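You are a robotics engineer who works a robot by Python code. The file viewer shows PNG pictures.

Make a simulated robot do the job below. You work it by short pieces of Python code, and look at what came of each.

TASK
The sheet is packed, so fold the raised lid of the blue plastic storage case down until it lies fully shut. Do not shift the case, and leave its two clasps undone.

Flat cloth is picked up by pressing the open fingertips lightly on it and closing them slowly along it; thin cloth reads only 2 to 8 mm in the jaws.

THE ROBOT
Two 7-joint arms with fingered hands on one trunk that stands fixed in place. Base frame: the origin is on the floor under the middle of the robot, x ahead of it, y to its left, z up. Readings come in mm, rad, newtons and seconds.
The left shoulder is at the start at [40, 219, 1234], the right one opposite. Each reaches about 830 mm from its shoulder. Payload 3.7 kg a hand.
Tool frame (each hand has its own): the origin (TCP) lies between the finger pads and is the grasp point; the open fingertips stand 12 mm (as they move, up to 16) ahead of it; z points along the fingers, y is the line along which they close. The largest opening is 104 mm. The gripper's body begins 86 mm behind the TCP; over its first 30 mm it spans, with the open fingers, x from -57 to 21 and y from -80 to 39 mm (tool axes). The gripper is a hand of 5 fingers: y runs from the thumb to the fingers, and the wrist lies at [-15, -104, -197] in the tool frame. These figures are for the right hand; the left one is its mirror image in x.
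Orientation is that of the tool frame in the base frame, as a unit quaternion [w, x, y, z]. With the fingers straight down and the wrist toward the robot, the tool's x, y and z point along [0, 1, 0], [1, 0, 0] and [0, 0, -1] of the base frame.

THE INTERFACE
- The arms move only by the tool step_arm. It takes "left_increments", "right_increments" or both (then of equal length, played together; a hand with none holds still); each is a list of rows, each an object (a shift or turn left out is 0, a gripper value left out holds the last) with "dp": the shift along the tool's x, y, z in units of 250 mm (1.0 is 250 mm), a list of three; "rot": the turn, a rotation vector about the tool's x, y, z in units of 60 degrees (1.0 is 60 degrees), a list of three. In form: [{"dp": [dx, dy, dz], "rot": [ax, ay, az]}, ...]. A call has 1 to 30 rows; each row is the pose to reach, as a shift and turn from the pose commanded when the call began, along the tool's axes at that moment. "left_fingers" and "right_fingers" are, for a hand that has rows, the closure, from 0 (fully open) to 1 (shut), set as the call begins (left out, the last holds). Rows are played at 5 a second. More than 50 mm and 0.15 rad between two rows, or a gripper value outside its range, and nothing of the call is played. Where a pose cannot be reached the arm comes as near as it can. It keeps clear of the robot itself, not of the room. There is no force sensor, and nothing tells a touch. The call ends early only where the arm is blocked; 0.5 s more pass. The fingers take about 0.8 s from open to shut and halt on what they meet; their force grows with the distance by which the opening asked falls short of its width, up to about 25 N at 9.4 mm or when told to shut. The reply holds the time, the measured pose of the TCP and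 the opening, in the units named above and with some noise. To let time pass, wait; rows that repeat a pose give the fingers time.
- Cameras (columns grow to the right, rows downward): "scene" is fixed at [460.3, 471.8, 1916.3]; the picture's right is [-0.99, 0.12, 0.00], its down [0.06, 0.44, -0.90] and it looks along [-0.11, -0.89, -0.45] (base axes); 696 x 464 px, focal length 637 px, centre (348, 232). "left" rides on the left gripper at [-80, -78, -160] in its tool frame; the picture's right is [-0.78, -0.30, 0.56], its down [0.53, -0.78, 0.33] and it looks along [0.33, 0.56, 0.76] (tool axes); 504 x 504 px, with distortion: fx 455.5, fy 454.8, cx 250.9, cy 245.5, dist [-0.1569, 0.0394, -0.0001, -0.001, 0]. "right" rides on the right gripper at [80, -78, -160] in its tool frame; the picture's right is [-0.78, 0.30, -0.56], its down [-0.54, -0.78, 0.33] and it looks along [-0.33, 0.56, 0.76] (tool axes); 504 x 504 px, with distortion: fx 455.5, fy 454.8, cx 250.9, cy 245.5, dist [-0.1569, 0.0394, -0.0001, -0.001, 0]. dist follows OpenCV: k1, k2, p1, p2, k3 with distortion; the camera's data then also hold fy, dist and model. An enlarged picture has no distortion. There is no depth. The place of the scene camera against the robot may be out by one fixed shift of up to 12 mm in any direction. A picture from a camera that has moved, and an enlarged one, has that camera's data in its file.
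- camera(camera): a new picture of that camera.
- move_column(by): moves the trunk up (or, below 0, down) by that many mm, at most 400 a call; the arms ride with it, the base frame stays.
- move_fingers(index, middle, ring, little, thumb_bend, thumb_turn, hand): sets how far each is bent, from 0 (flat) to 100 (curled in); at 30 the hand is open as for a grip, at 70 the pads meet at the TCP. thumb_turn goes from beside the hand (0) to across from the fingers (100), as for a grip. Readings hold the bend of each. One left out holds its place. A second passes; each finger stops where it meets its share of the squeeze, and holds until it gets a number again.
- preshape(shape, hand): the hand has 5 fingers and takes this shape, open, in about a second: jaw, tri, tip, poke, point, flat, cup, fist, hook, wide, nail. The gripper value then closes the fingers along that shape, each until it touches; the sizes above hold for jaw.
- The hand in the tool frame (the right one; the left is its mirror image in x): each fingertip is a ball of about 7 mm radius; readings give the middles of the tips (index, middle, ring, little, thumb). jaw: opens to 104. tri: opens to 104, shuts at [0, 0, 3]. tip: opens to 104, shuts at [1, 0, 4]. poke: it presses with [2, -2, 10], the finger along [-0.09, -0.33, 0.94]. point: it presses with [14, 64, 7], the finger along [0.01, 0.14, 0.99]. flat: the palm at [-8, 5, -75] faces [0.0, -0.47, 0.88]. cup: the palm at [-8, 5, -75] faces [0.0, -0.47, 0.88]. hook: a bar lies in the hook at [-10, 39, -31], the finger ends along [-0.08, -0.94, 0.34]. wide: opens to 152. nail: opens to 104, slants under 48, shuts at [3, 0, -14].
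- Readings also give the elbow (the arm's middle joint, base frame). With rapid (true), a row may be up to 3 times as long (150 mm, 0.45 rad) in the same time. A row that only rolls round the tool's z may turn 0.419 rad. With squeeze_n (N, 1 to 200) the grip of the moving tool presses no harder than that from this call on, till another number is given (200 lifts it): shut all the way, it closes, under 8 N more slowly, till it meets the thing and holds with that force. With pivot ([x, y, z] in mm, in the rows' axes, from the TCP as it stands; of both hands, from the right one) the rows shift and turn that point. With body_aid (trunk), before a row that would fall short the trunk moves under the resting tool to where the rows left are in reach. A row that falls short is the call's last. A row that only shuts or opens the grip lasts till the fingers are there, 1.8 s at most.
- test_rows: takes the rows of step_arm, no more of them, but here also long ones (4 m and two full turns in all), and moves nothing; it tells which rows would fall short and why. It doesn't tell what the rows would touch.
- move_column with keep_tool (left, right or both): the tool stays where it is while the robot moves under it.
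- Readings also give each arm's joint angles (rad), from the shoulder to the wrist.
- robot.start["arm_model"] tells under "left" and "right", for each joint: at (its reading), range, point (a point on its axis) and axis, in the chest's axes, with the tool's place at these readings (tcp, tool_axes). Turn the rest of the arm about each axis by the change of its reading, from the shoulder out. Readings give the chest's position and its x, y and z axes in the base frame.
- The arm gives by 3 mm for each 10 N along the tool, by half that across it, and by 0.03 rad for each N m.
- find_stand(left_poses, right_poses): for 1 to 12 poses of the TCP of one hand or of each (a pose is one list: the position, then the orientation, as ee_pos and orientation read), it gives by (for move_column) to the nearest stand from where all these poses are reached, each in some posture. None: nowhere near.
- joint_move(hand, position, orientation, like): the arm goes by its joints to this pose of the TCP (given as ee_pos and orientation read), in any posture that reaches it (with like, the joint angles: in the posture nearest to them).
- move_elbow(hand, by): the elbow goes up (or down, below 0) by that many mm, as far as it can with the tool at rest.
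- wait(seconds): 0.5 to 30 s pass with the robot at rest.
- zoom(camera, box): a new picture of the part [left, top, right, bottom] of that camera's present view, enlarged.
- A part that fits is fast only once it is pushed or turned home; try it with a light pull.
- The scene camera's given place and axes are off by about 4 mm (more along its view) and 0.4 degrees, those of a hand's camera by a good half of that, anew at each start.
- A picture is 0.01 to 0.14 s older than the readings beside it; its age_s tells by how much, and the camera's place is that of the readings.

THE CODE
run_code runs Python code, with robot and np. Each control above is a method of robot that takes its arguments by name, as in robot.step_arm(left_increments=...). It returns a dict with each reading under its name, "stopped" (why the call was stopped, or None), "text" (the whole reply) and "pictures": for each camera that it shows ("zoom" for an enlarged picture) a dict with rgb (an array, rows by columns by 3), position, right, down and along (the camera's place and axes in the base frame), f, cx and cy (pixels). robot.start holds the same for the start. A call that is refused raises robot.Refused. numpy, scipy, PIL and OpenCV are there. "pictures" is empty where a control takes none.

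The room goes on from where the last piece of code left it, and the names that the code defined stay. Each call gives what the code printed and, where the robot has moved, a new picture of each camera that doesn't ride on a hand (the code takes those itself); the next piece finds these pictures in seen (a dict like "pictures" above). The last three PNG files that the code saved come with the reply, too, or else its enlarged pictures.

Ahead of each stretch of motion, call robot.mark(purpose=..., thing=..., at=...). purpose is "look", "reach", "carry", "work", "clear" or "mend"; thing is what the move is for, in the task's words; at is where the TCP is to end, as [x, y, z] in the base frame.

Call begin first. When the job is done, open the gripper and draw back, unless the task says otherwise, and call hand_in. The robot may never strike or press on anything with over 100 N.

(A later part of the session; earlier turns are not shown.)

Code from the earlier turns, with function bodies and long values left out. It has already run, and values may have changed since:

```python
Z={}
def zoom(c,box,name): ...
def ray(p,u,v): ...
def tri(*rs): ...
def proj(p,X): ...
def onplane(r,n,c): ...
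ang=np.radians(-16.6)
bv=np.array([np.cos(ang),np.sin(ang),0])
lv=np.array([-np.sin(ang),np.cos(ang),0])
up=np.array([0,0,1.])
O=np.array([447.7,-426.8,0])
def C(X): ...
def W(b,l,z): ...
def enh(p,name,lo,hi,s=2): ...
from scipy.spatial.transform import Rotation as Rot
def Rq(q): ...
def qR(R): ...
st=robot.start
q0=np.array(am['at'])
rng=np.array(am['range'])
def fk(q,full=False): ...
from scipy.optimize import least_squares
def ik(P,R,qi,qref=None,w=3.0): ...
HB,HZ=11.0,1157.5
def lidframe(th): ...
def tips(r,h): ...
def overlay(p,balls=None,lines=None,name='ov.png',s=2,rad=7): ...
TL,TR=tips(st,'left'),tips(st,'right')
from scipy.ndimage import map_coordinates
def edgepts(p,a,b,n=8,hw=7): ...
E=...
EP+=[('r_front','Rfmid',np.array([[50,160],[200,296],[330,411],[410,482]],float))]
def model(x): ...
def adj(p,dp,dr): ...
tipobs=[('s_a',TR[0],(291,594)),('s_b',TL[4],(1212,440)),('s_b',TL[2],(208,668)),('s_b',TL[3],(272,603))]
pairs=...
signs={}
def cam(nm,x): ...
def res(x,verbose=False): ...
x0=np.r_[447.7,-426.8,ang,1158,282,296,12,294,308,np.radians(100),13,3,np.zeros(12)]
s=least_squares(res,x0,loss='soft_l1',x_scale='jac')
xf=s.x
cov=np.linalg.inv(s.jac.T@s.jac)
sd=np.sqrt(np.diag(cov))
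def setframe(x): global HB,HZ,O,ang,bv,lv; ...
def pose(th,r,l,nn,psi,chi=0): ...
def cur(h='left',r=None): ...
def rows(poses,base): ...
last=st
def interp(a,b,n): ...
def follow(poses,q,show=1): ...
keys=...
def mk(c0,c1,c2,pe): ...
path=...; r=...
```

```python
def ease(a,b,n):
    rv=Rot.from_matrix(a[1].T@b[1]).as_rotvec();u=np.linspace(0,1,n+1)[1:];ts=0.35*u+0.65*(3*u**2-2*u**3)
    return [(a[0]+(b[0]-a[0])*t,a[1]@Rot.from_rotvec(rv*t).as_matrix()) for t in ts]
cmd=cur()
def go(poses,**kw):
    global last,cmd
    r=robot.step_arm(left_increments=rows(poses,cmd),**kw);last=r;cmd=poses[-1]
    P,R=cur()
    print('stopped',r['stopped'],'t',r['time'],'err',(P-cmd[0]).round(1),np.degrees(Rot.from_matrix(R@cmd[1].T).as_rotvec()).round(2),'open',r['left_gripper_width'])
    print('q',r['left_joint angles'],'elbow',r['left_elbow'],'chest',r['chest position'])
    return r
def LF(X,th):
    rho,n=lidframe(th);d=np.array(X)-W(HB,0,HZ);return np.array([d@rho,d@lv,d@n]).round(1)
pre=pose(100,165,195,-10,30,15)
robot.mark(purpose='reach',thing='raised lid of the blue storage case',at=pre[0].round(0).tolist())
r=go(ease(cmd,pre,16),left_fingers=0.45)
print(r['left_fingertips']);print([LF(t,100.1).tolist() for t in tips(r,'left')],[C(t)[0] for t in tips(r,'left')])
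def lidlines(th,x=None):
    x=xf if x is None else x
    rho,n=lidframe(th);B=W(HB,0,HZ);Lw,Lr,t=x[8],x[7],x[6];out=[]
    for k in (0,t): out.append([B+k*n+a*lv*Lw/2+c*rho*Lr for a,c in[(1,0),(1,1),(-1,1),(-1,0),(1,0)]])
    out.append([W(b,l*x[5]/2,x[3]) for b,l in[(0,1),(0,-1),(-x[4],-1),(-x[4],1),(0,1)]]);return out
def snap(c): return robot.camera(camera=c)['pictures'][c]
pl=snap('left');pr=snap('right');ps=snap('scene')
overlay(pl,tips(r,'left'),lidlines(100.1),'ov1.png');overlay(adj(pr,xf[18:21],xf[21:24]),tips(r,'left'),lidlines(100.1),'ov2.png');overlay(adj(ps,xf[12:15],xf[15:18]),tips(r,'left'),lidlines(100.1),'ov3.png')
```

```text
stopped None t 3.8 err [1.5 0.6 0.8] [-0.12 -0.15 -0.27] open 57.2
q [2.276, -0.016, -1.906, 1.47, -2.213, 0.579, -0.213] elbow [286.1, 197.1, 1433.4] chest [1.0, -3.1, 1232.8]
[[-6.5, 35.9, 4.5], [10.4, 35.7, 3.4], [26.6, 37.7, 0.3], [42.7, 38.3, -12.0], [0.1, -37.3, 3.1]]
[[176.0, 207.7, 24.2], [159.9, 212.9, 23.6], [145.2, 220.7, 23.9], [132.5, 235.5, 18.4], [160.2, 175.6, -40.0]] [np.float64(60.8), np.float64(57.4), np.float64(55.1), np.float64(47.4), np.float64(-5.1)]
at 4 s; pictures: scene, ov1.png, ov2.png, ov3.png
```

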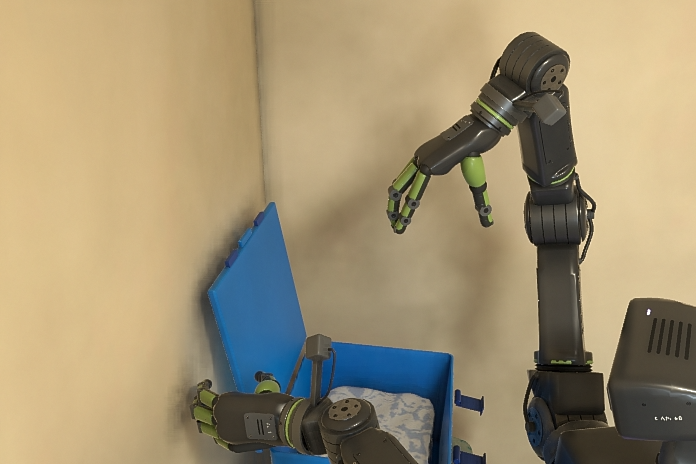

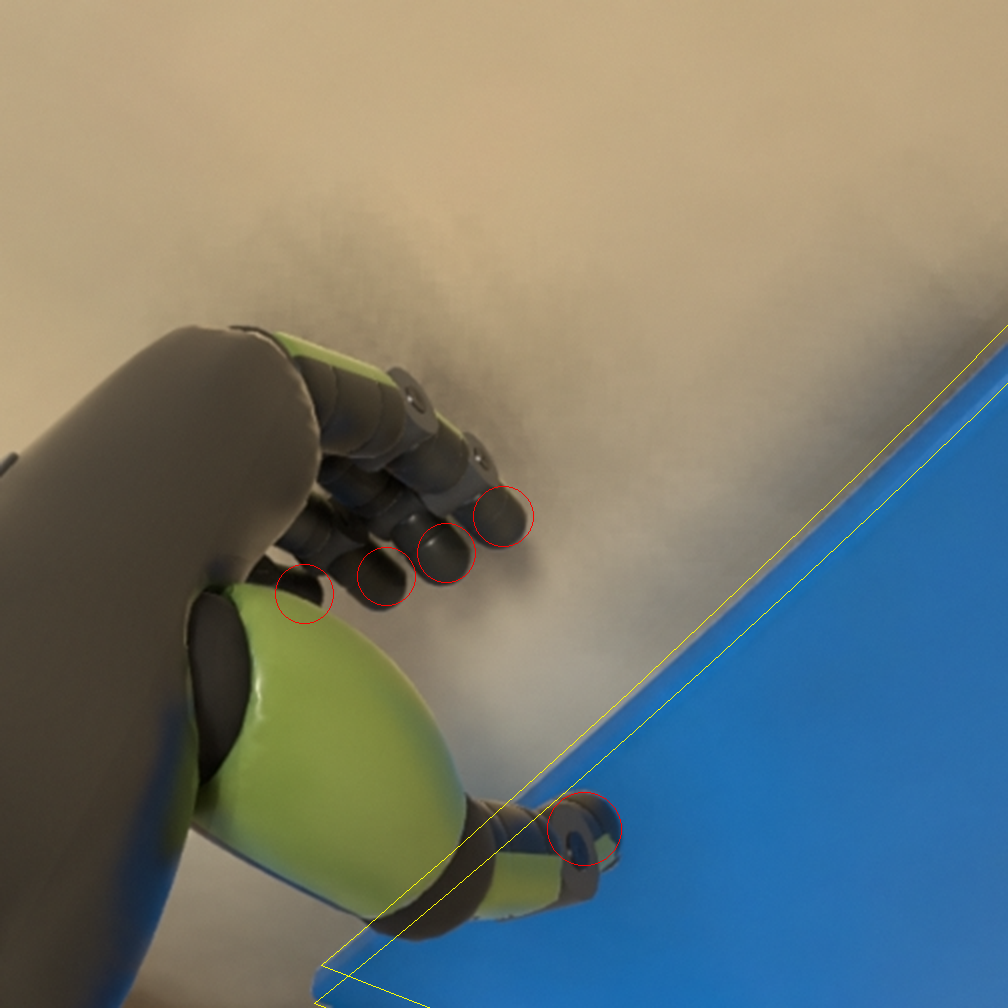

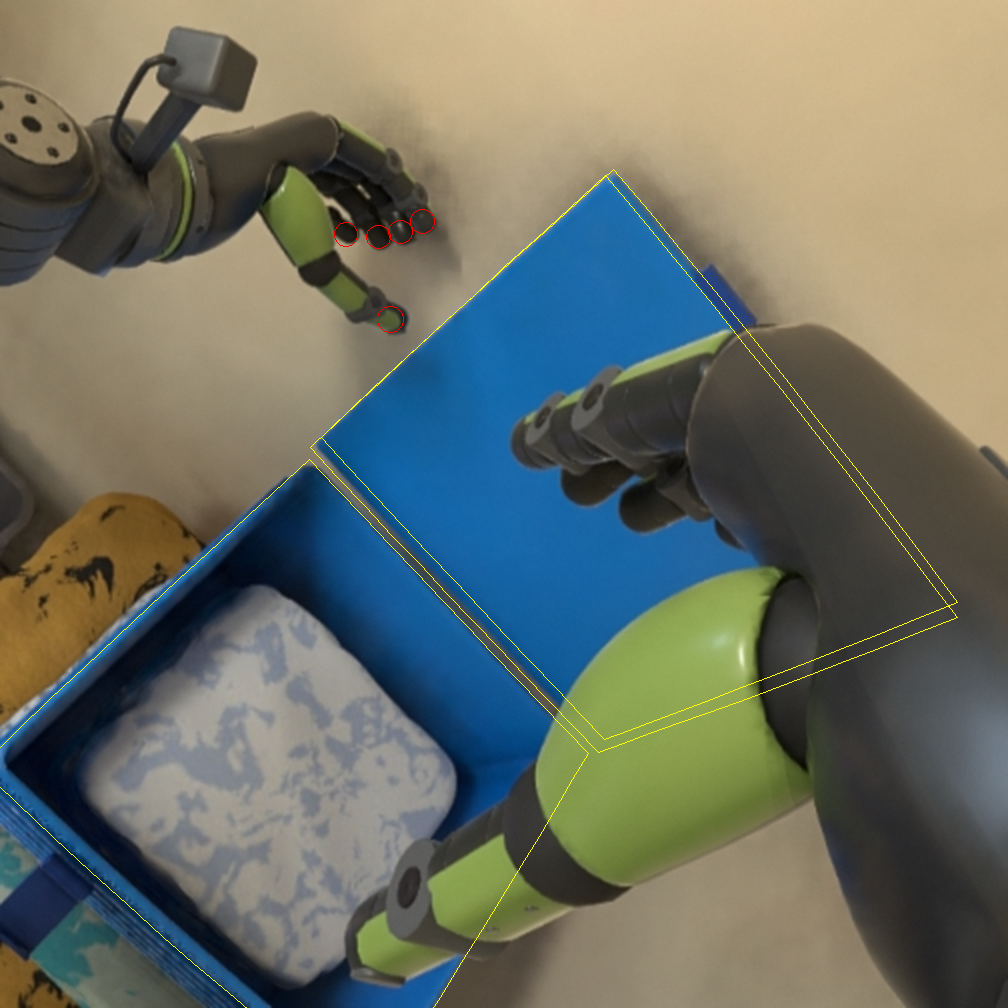

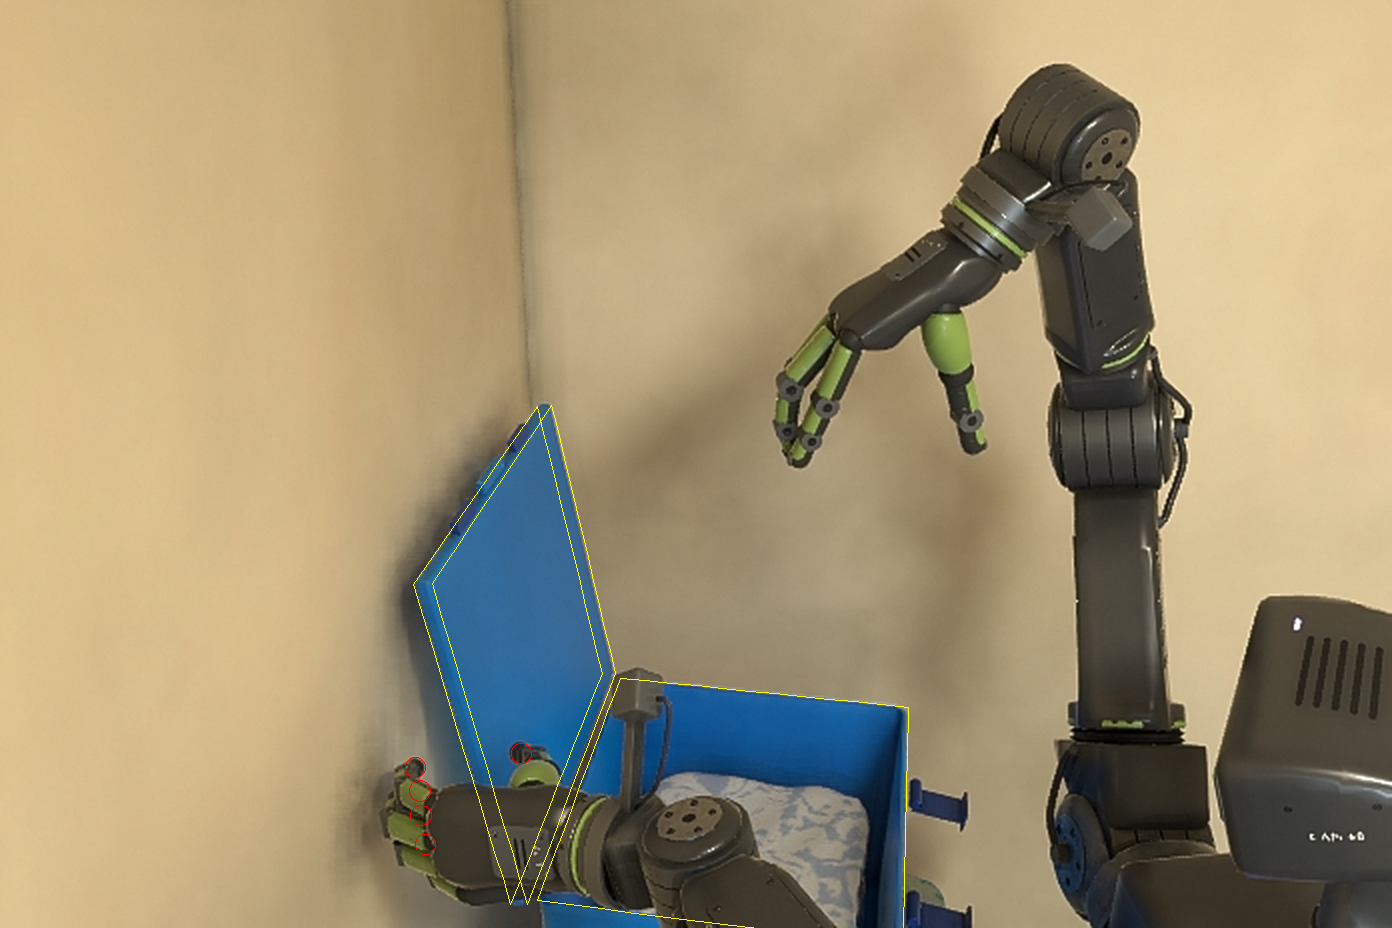

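```python
r1=last
a=zoom('scene',[170,350,300,460],'s_c');b=zoom('right',[140,50,250,180],'r_d');c=zoom('left',[130,230,504,504],'l_e')
overlay(adj(a,xf[12:15],xf[15:18]),tips(r1,'left'),None,'ov1.png');overlay(adj(b,xf[18:21],xf[21:24]),tips(r1,'left'),None,'ov2.png');overlay(c,tips(r1,'left'),None,'ov3.png')
```

```text
s_c (464, 696, 3) {'position': array([ 460.3,  471.8, 1916.3]), 'right': array([-0.9923,  0.1237,  0.    ]), 'down': array([ 0.0552,  0.4426, -0.895 ]), 'along': array([-0.1107, -0.8881, -0.446 ]), 'f': 2688.7, 'cx': 824.7, 'cy': -497.7, 'age_s': 0.065}
r_d (504, 504, 3) {'position': array([ 160.9, -191.8, 1718. ]), 'right': array([ 0.2947, -0.7781,  0.5547]), 'down': array([-0.7777, -0.5327, -0.334 ]), 'along': array([ 0.5553, -0.333 , -0.7621]), 'f': 1666.9, 'cx': 464.1, 'cy': 744.8, 'age_s': 0.055}
l_e (504, 504, 3) {'position': array([ 425.7, -138.7, 1468.2]), 'right': array([-0.1163, -0.8098,  0.575 ]), 'down': array([-0.7392, -0.3161, -0.5947]), 'along': array([ 0.6634, -0.4943, -0.5619]), 'f': 559.7, 'cx': 158.0, 'cy': 147.4, 'age_s': 0.044}
at 4 s; pictures: ov1.png, ov2.png, ov3.png
```

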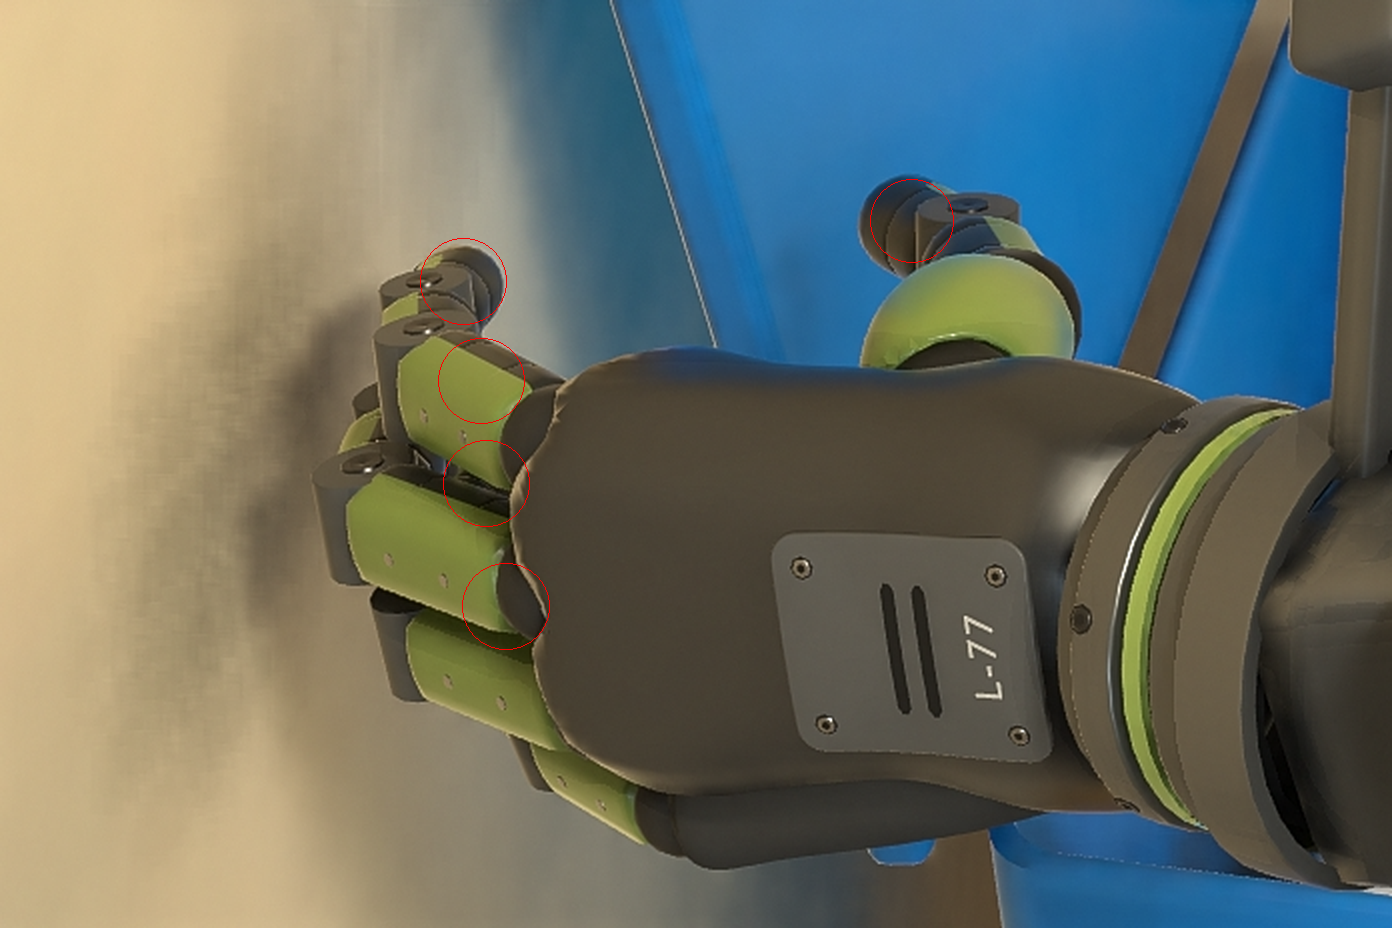

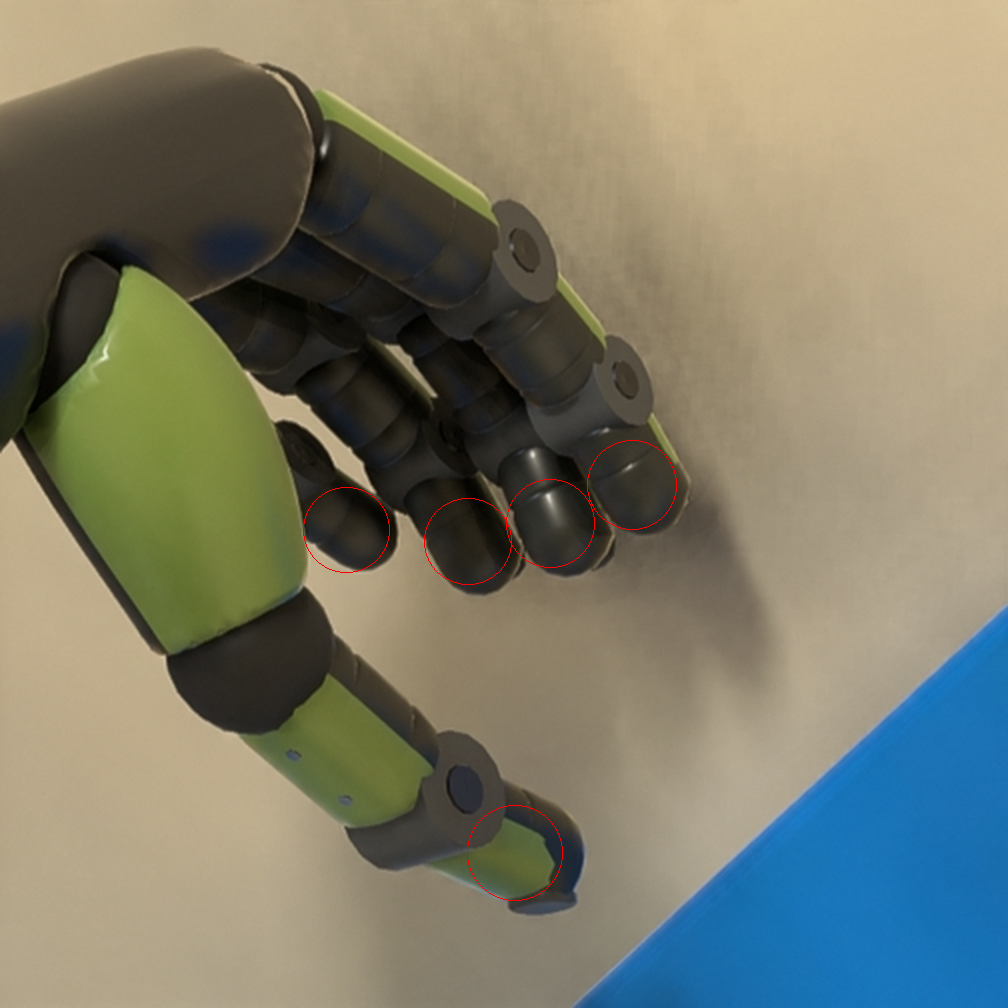

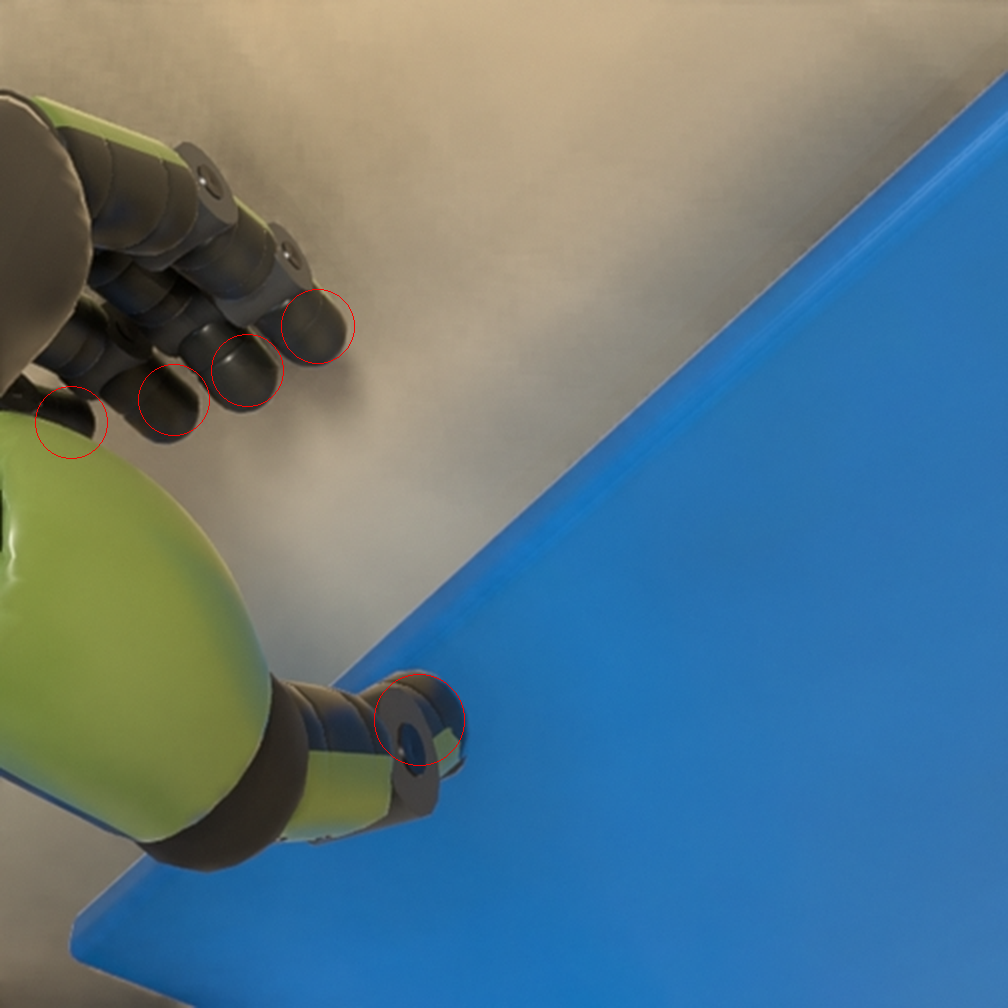

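```python
T1=tips(r1,'left')
Z['l_full']=pl
EP+=[('l_e','LoutL',edgepts(Z['l_e'],(178,334),(495,43),n=14)),('l_e','LinB',edgepts(Z['l_e'],(45,484),(88,499),n=4,hw=4)),('s_c','LoutL',edgepts(Z['s_c'],(308,8),(355,165))),('r_d','LinL',edgepts(Z['r_d'],(298,495),(497,309)))]
tipobs+=[('s_c',T1[0],(462,288)),('s_c',T1[4],(908,224)),('r_d',T1[0],(636,486)),('r_d',T1[1],(556,528)),('r_d',T1[2],(471,546)),('l_e',T1[0],(311,329)),('l_e',T1[1],(243,375)),('l_e',T1[2],(165,406)),('l_e',T1[4],(416,720))]
def cam(nm,x):
    k={'s':12,'r':18,'l':24}[nm[0]];return adj(Z[nm],x[k:k+3],x[k+3:k+6])
res0=res
def res2(x,verbose=False): return np.r_[res0(x,verbose),x[24:27]/1.2,x[27:30]/0.0025]
s=least_squares(res2,np.r_[xf[:24],np.zeros(6)],loss='soft_l1',x_scale='jac');xf=s.x;res2(xf,True)
sd=np.sqrt(np.diag(np.linalg.inv(s.jac.T@s.jac)))
for n_,v,e in zip('ox oy yaw zr D Wd t Lr Lw th b0 z0 sx sy sz srx sry srz rx ry rz rrx rry rrz lx ly lz lrx lry lrz'.split(),xf,sd):
    k=57.3 if n_ in('yaw','th') or (len(n_)==3 and n_[1]=='r') else 1
    print(n_,round(v*k,2),round(e*k,2),end=' | ')
setframe(xf);TH0=np.degrees(xf[9]);print()
P1,R1=cur('left',r1)
h=lambda nm,u,v:ray(cam(nm,xf),u/2-.5,v/2-.5)
for nm,a,b,c in [('iPIP',(425,327),(524,250),(208,180)),('iDIP',(425,280),(624,379),(291,252)),('tIP',(968,205),(465,790),(412,748))]:
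    X,e=tri(h('s_c',*a),h('r_d',*b),h('l_e',*c));print(nm,e,'tool',(R1.T@(X-P1)).round(1),'case',C(X),'lid',LF(X,TH0))
X=onplane(h('s_c',363,461),R1[:,0],P1@R1[:,0]+3);print('mPIP',(R1.T@(X-P1)).round(1),C(X),LF(X,TH0))
print('tips',[(LF(t,TH0).tolist(),C(t)[0]) for t in T1])
print('skirting',C([623,-110,100]),C([609,-170,100]),'lid top outer',C(W(HB,0,HZ)+xf[7]*lidframe(TH0)[0]+xf[6]*lidframe(TH0)[1]))
print('finger shadow',[ (lambda t:(C(t[0]),t[1]))(tri(h('r_d',*a),h('l_e',*b))) for a,b in [((760,670),(345,405))]])
```

```text
s_top LoutL [ 0.2  0.2  0.3  0.3  0.2 -0.6  0.2 -0.6]
s_hinge LoutL [-0.6  0.3  0.2  0.3  0.2  0.3  0.2  0.3]
s_top LinR [ 0.   0.  -0.  -0.   0.1  0.   0.  -0. ]
s_hinge LinR [-0.   0.  -0.1 -0.   0.   0.1 -0.   0. ]
s_top LoutT [ 0.   0.1  0.  -0.   0.1  0.   0.1  0. ]
s_top LoutT [0.  0.  0.  0.1 0.1 0.1 0.1 0.1]
s_hinge LinB [-0.2 -0.1 -0.1 -0.  -0.1 -0.  -0.   0. ]
s_hinge Rback [-0.5 -0.4 -0.4 -0.1 -0.2 -0.1  0.2  0.1]
s_hinge Rright [-0.  -0.  -0.  -0.1  0.2  0.   0.   0. ]
s_front Rright [-0.   0.1  0.2 -0.   0.  -0.   0.1  0. ]
s_front Rright [-0.1  0.1 -0.1  0.  -0.1 -0.1 -0.1 -0.1]
s_front Rfront [ 0.8  0.7  0.8  0.8 -0.3  0.  -0.1 -0.1]
s_front Rfront [ 0.1 -0.  -0.   0.1  0.   0.   0.1  0.2]
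r_top LinL [-0.4 -0.3 -0.4 -0.3 -0.3 -0.4 -0.3 -0.3]
r_hinge LinL [-0.5 -0.5 -0.4 -0.4 -0.4 -0.4 -0.4 -0.3]
r_top LoutT [-0.  -0.  -0.1 -0.1 -0.1 -0.1 -0.1 -0.1]
r_hinge LinB [ 0.1  0.1  0.   0.1 -0.   0.   0.  -0.1]
r_hinge Rback [0.2 0.3 0.1 0.2 0.2 0.2 0.1 0.2]
r_front Rfmid [-1.4 -1.4 -0.8 -0.4]
l_e LoutL [-0.3 -0.3 -0.2 -0.1 -0.  -0.   0.1  0.1  0.1  0.2  0.3  0.3  0.3  0.3]
l_e LinB [0.1 0.1 0.1 0.1]
s_c LoutL [-0.5 -0.6 -0.6 -0.6 -0.5  0.2  0.2  0.2]
r_d LinL [1.  0.9 1.  0.9 1.  1.  1.  1. ]
tip [-1.8  0.2]
tip [-2.2  0.1]
tip [ 0.7 -0.4]
tip [0.4 0.5]
tip [-0.4 -0.2]
tip [0.1 0.2]
tip [-0.2  0.2]
tip [-0.6 -0.3]
tip [-0.1 -0.3]
tip [0.6 0.1]
tip [ 0.2 -0.2]
tip [ 1.  -0.6]
tip [-0.2  0.7]
pair -0.5 [ 527.7 -358.9 1473.4]
pair 1.3 [ 526.3 -359.6 1462.2]
pair -2.6 [ 190.  -262.7 1136.8]
pair -2.2 [ 150.  -394.8 1138.7]
ox 444.87 1.07 | oy -427.68 2.33 | yaw -16.61 0.17 | zr 1175.48 2.92 | D 281.87 1.34 | Wd 299.09 4.63 | t 13.43 1.49 | Lr 290.46 2.3 | Lw 311.29 3.95 | th 100.01 0.16 | b0 6.12 0.63 | z0 1.18 1.26 | sx -2.38 1.75 | sy -3.72 2.0 | sz 1.47 2.17 | srx -0.41 0.12 | sry 0.08 0.12 | srz -0.12 0.13 | rx 1.06 1.34 | ry -0.03 0.81 | rz -0.28 0.9 | rrx -0.01 0.09 | rry -0.04 0.11 | rrz 0.07 0.11 | lx 0.44 0.78 | ly -0.19 0.8 | lz 0.79 0.96 | lrx -0.08 0.15 | lry 0.06 0.13 | lrz 0.01 0.13 | 
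iPIP [0.7, 1.2, 1.0] tool [-16.7  44.2 -34.9] case [  52.   242.3 1366.8] lid [195.2 242.3  12.2]
iDIP [0.7, 1.0, 0.9] tool [-14.5  42.2  -9.6] case [  61.3  220.6 1357.1] lid [187.3 220.6  23. ]
tIP [0.5, 1.2, 0.7] tool [ -8.8 -44.5 -16.3] case [ -18.7  186.1 1355.5] lid [171.8 186.1 -55.5]
mPIP [  3.   56.1 -34.3] [  59.5  252.5 1347.6] [177.6 252.5  22.9]
tips [([175.6, 207.9, 24.6], np.float64(60.9)), ([159.4, 213.1, 24.0], np.float64(57.4)), ([144.7, 220.8, 24.2], np.float64(55.1)), ([132.0, 235.5, 18.7], np.float64(47.4)), ([159.8, 175.6, -39.5], np.float64(-5.0))]
skirting [ 79.9 355.3 100. ] [ 83.6 293.8 100. ] lid top outer [  69.8    0.  1460.4]
finger shadow [(array([  93. ,  176.5, 1307.9]), [1.3, 1.3])]
at 4 s; pictures: none, as the robot has not moved
```

```python
g=pose(100,165,128,-9,30,15)
robot.mark(purpose='reach',thing='raised lid of the blue storage case',at=g[0].round(0).tolist())
r=go(ease(cmd,g,5))
print([LF(t,TH0).tolist() for t in tips(r,'left')])
def views(th,zb=None):
    global pl,pr,ps
    pl=snap('left');pr=snap('right');ps=snap('scene');T=tips(last,'left')
    overlay(adj(pl,xf[24:27],xf[27:30]),T,lidlines(th),'ov1.png');overlay(adj(pr,xf[18:21],xf[21:24]),T,lidlines(th),'ov2.png')
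    q=robot.zoom(camera='scene',box=zb or [170,190,520,464])['pictures']['zoom'];overlay(adj(q,xf[12:15],xf[15:18]),T,lidlines(th),'ov3.png')
views(TH0)
```

```text
stopped None t 6.0 err [0.6 1.5 0.6] [ 0.06 -0.08 -0.11] open 57.2
q [2.105, -0.169, -1.667, 1.299, -2.238, 0.768, -0.41] elbow [306.4, 146.5, 1389.2] chest [0.9, -3.5, 1232.3]
[[175.6, 141.5, 24.4], [159.5, 146.7, 23.7], [144.8, 154.5, 23.9], [132.1, 169.2, 18.3], [159.9, 109.1, -39.7]]
at 6 s; pictures: scene, ov1.png, ov2.png, ov3.png
```

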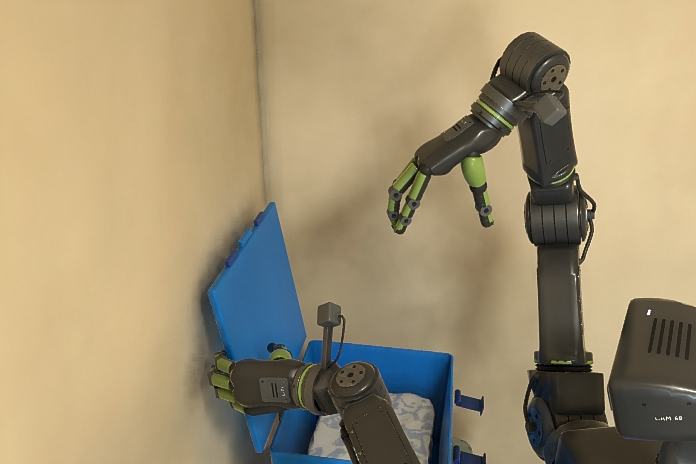

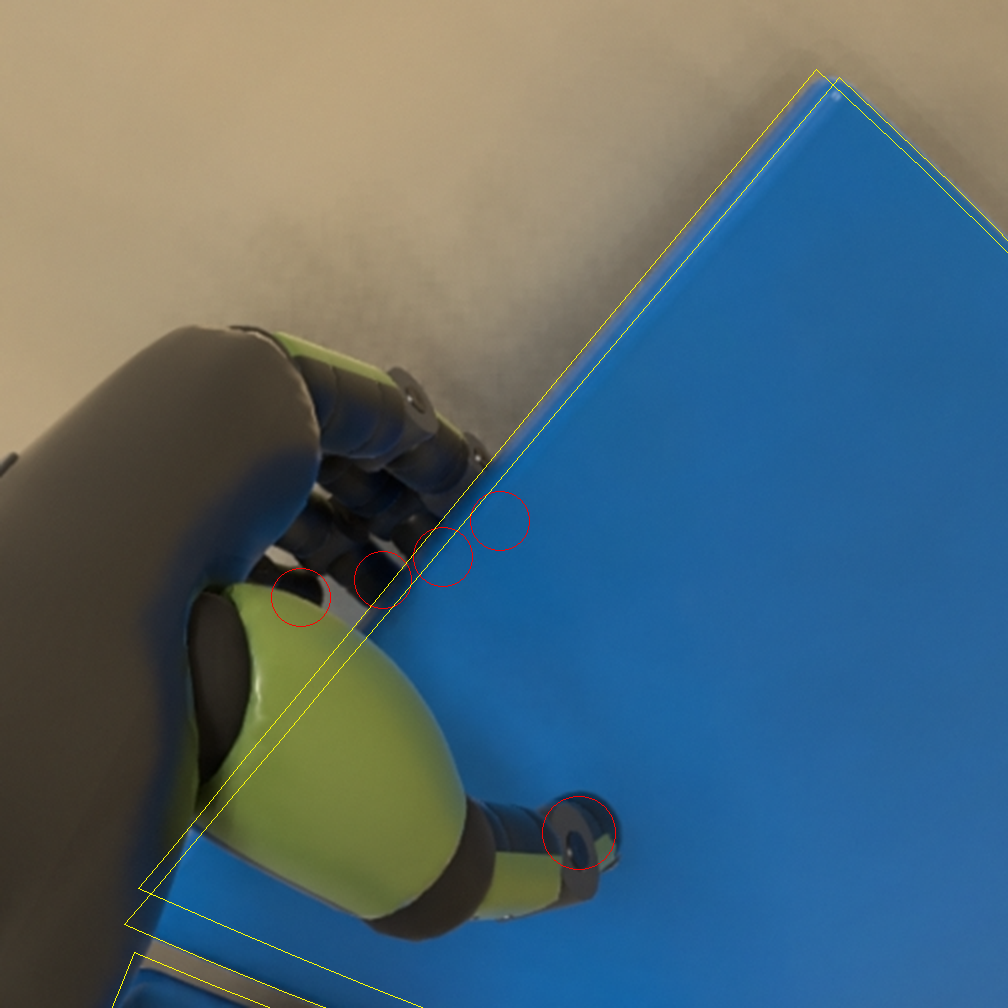

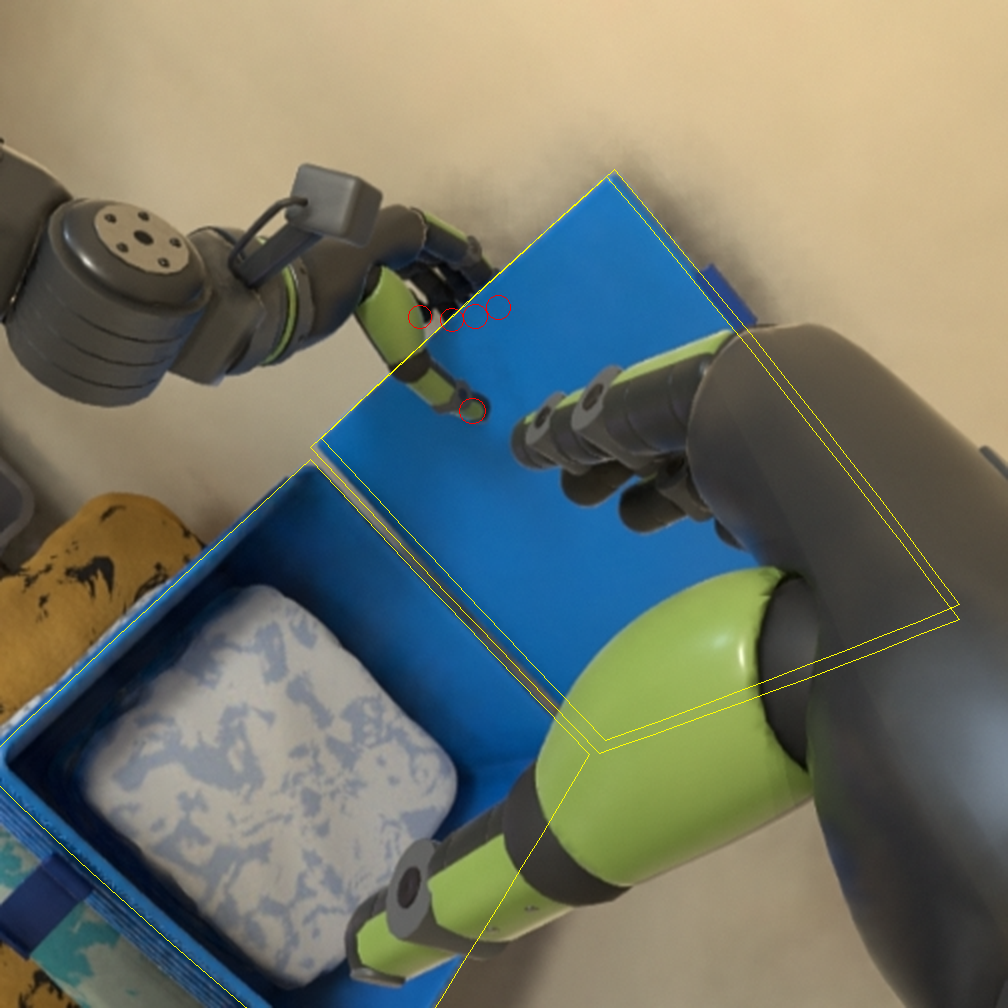

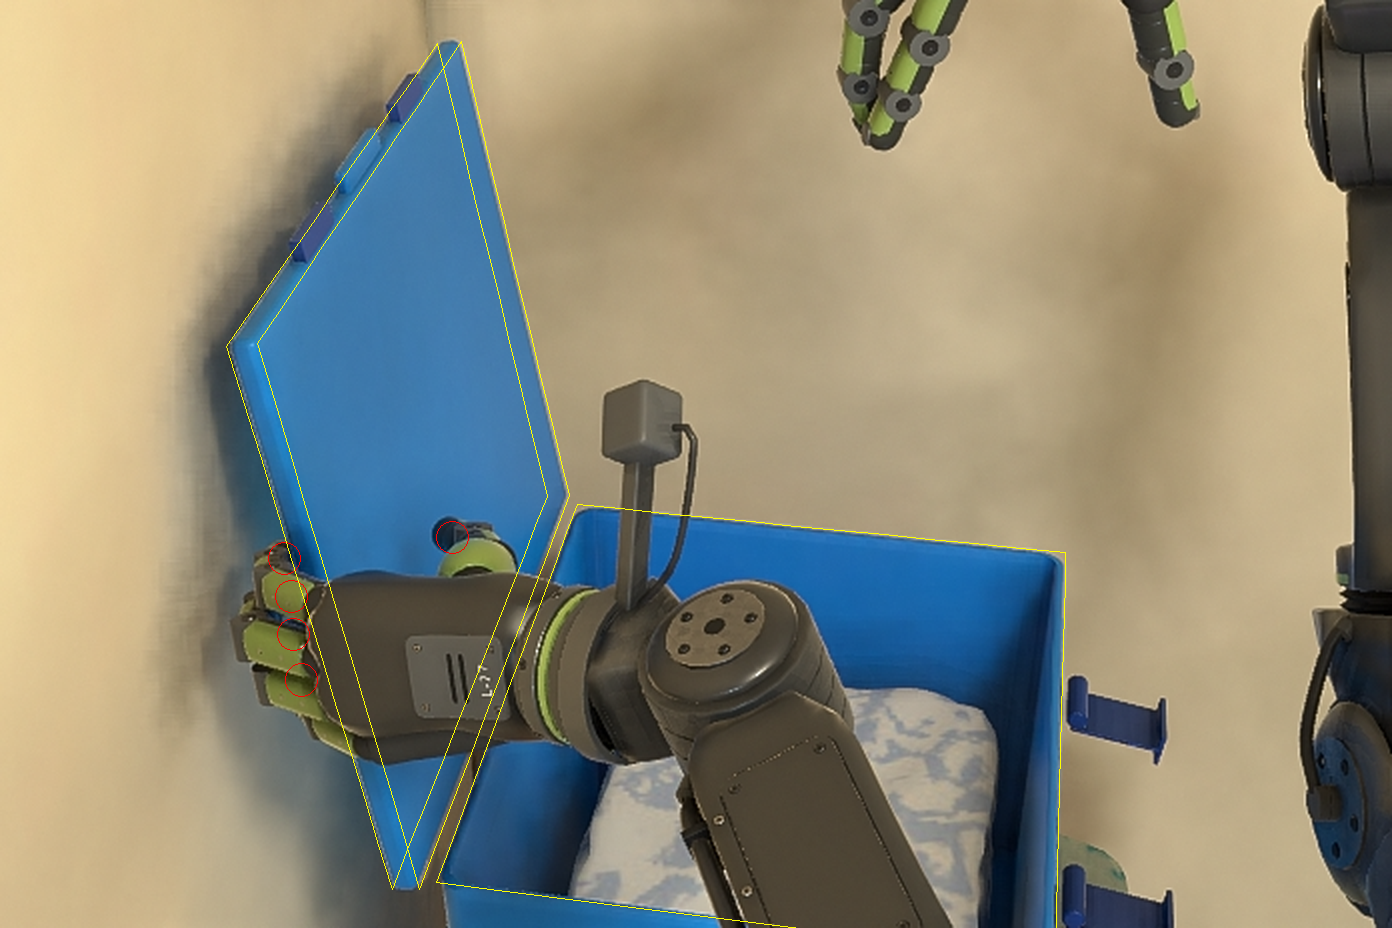

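```python
def arc(th):
    f=lambda xs,ys:float(np.interp(th,xs,ys))
    return pose(th,f([30,45,60,75,92,100],[268,264,246,215,174,165]),f([10,30,65,100],[138,137,134,128]),f([30,65,87,92,96,100],[8,6.5,4.5,2,-2,-9]),f([20,35,65,100],[-20,-17,2,30]),15)
seg1=[arc(t) for t in (98.5,96,92.5,88,83,78,74,71.5)]
rest=[arc(t) for t in (69,64,58,52,46,40,34,28,22,17,13,10,8,6,4)]
print(robot.test_rows(left_increments=rows(seg1+rest,cmd))['text'])
robot.mark(purpose='work',thing='fold the lid of the blue storage case down',at=seg1[-1][0].round(0).tolist())
r=go(seg1,left_fingers=0.76,squeeze_n=10)
print(r['left_fingertips'],[LF(t,71.5).tolist() for t in tips(r,'left')])
views(71.5)
```

```text
every row is in reach
left fingertips at the last pose, as now bent (base frame): [[232.0, -237.0, 1237.0], [249.0, -237.0, 1236.0], [265.0, -234.0, 1237.0], [280.0, -224.0, 1241.0], [234.0, -210.0, 1169.0]]
stopped None t 8.1 err [-0.   0.6  1.8] [ 0.04 -0.33  0.25] open 23.9
q [1.974, 0.07, -1.527, 1.623, -2.751, 0.518, -0.426] elbow [333.3, 222.6, 1360.5] chest [2.5, -1.6, 1234.2]
[[-6.5, 20.0, 4.4], [10.8, 18.2, 3.5], [26.5, 20.2, 0.9], [42.8, 22.2, -12.6], [1.5, -20.2, 2.6]] [[229.9, 130.1, 26.7], [213.4, 135.2, 24.8], [199.0, 142.1, 26.6], [186.8, 159.5, 26.9], [221.1, 128.9, -13.4]]
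at 8 s; pictures: scene, ov1.png, ov2.png, ov3.png
```

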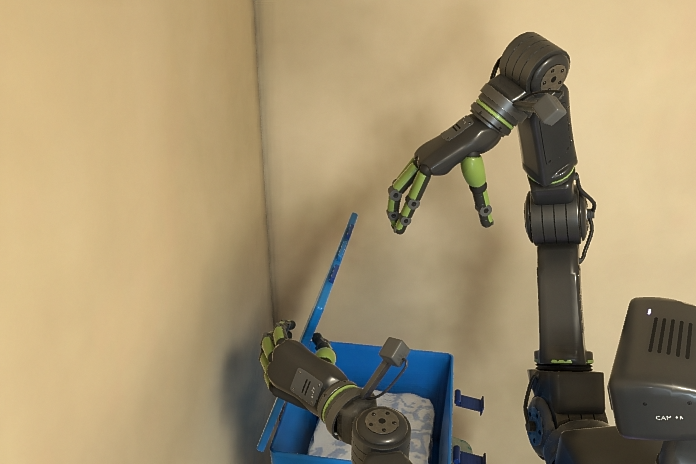

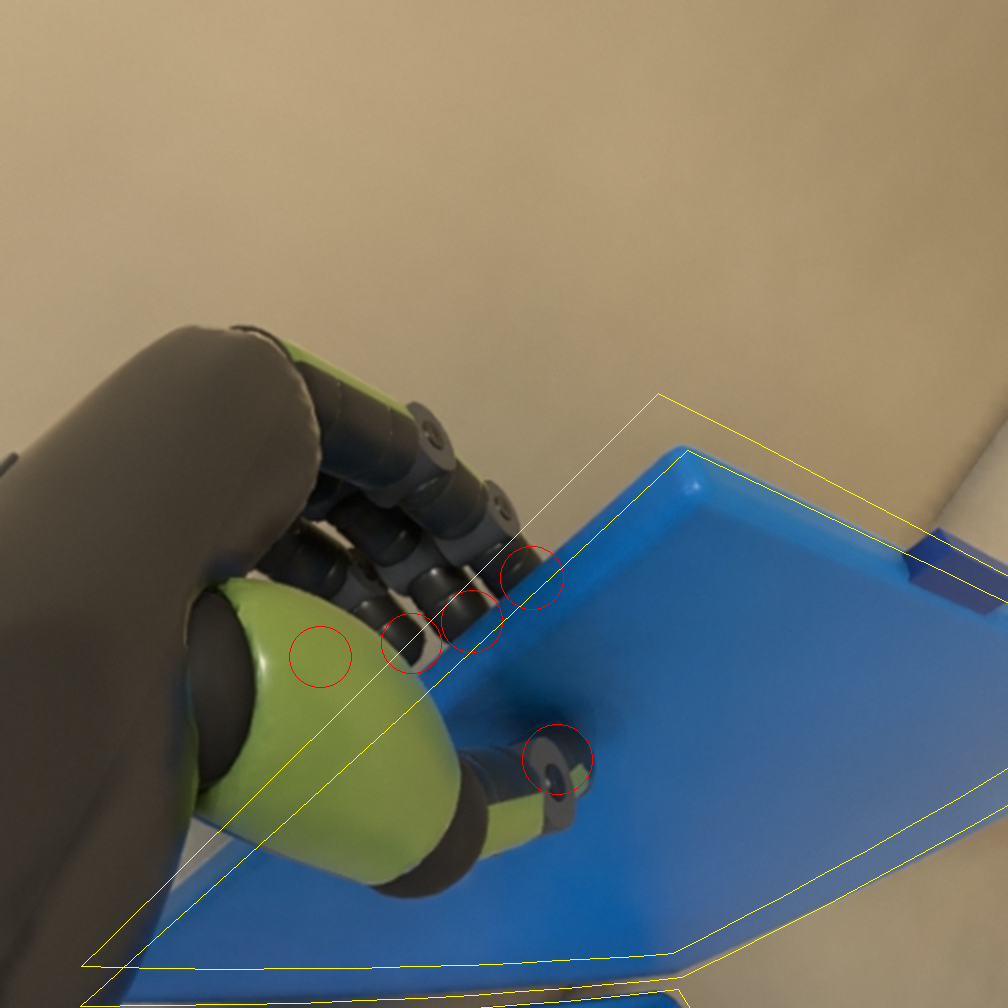

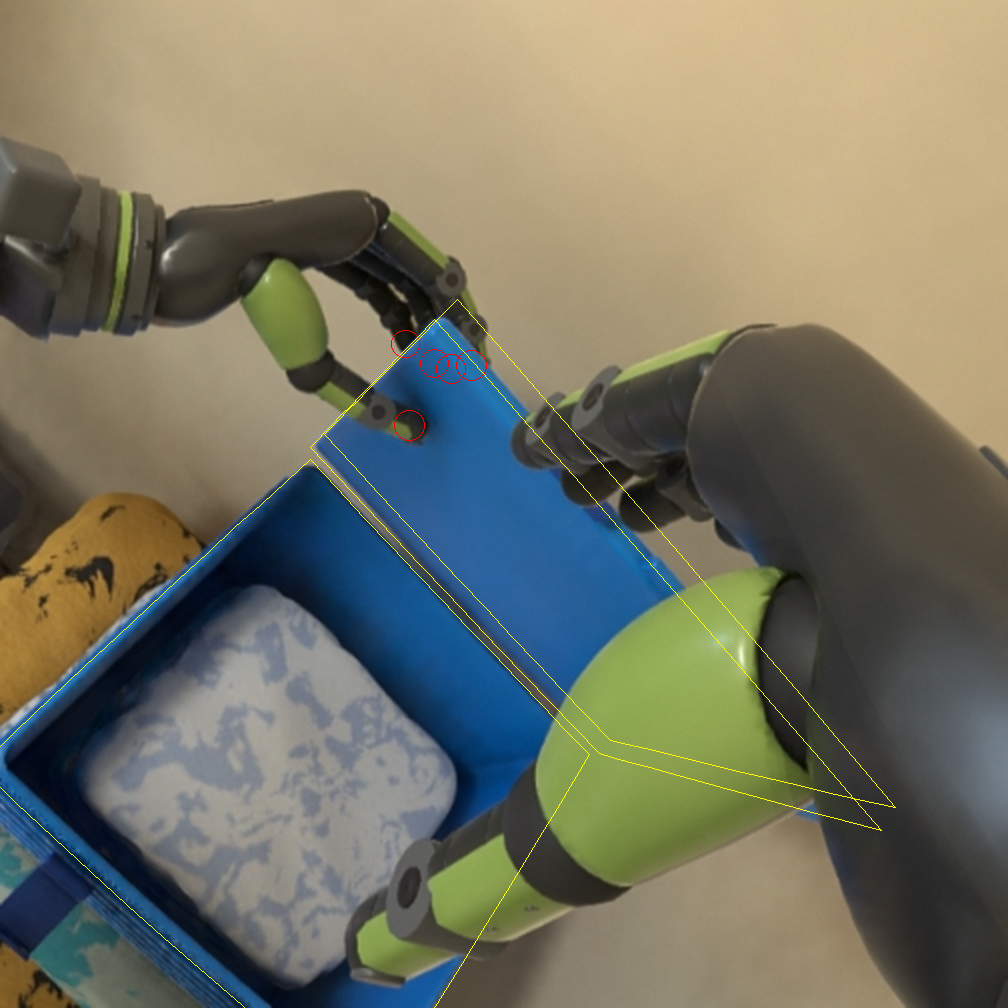

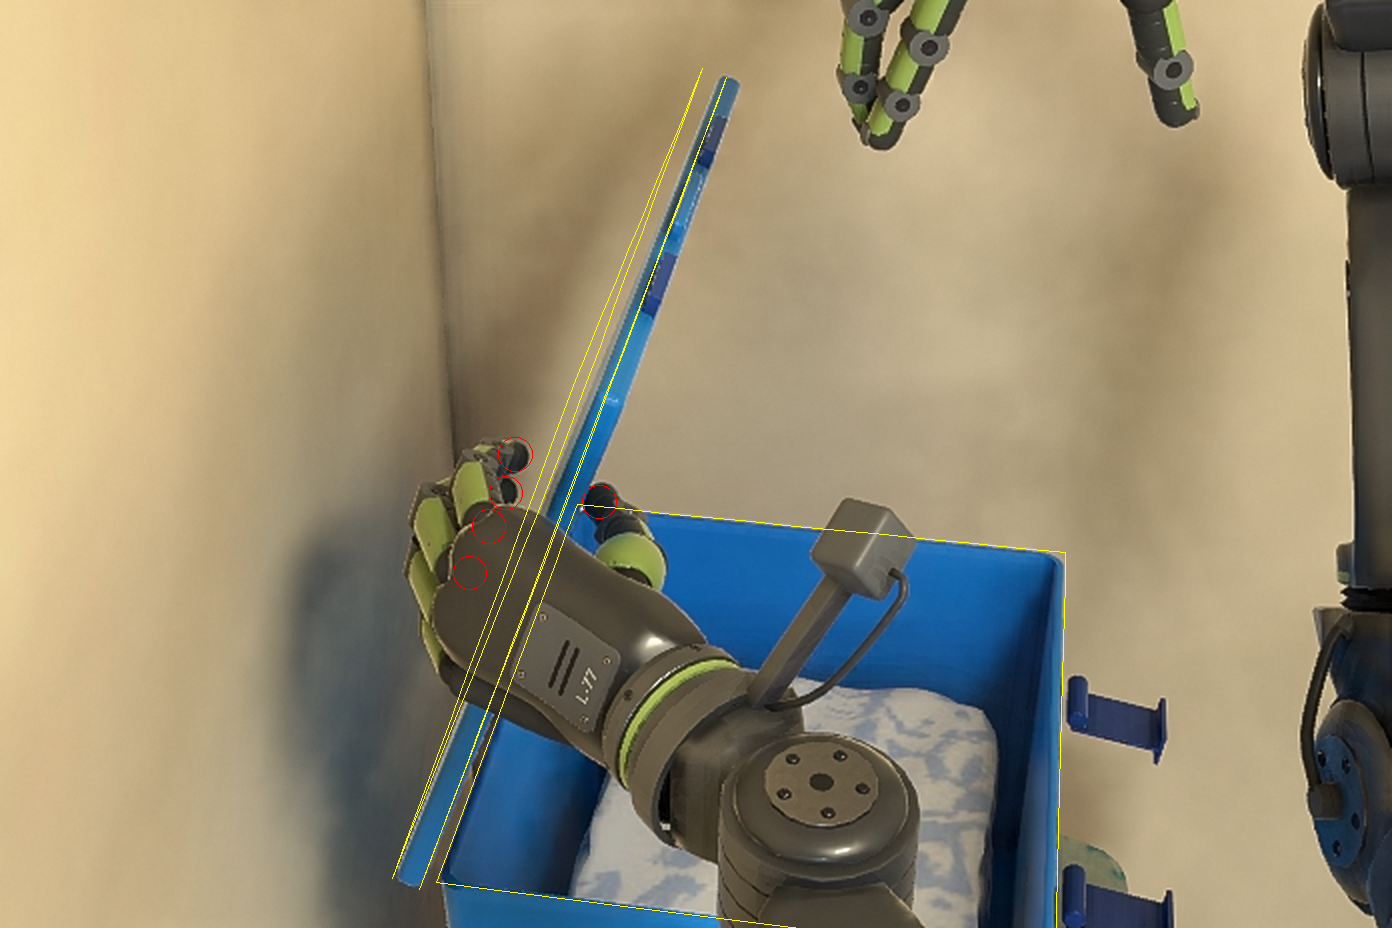

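```python
def arc(th):
    f=lambda xs,ys:float(np.interp(th,xs,ys))
    return pose(th,f([30,45,60,75,92,100],[268,264,246,215,174,165]),f([6,14,30,65,100],[140,138,137,134,128]),f([30,65,87,92,96,100],[8,6.5,4.5,2,-2,-9]),f([20,35,65,100],[-20,-17,2,30]),15)
seg2=[arc(t) for t in (69.5,66,61.5,56.5,51.5,46,40.5,35,29.5,24,19,15,11.5,9,7.3,6.4)]
print(robot.test_rows(left_increments=rows(seg2,cmd))['text'])
robot.mark(purpose='work',thing='fold the lid of the blue storage case down',at=seg2[-1][0].round(0).tolist())
r=go(seg2)
print(r['left_fingertips'],[C(t).tolist() for t in tips(r,'left')])
views(5.6,[220,280,520,464])
```

```text
every row is in reach
left fingertips at the last pose, as now bent (base frame): [[233.0, -230.0, 1233.0], [250.0, -230.0, 1230.0], [266.0, -228.0, 1231.0], [283.0, -217.0, 1236.0], [236.0, -214.0, 1194.0]]
stopped None t 11.8 err [0.2 0.6 0.7] [ 0.16 -0.09  0.28] open 25.3
q [0.967, 0.201, -1.246, 2.227, -2.882, 0.326, -2.222] elbow [305.5, 262.4, 1061.8] chest [2.0, -1.6, 1234.2]
[[-6.5, 20.0, 4.4], [10.8, 18.2, 3.5], [26.5, 20.2, 0.9], [42.8, 22.2, -12.6], [0.7, -20.7, 3.2]] [[-260.7, 128.2, 1232.7], [-244.7, 134.2, 1229.6], [-229.8, 140.0, 1230.7], [-216.6, 155.9, 1235.8], [-261.9, 144.7, 1194.8]]
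at 12 s; pictures: scene, ov1.png, ov2.png, ov3.png
```

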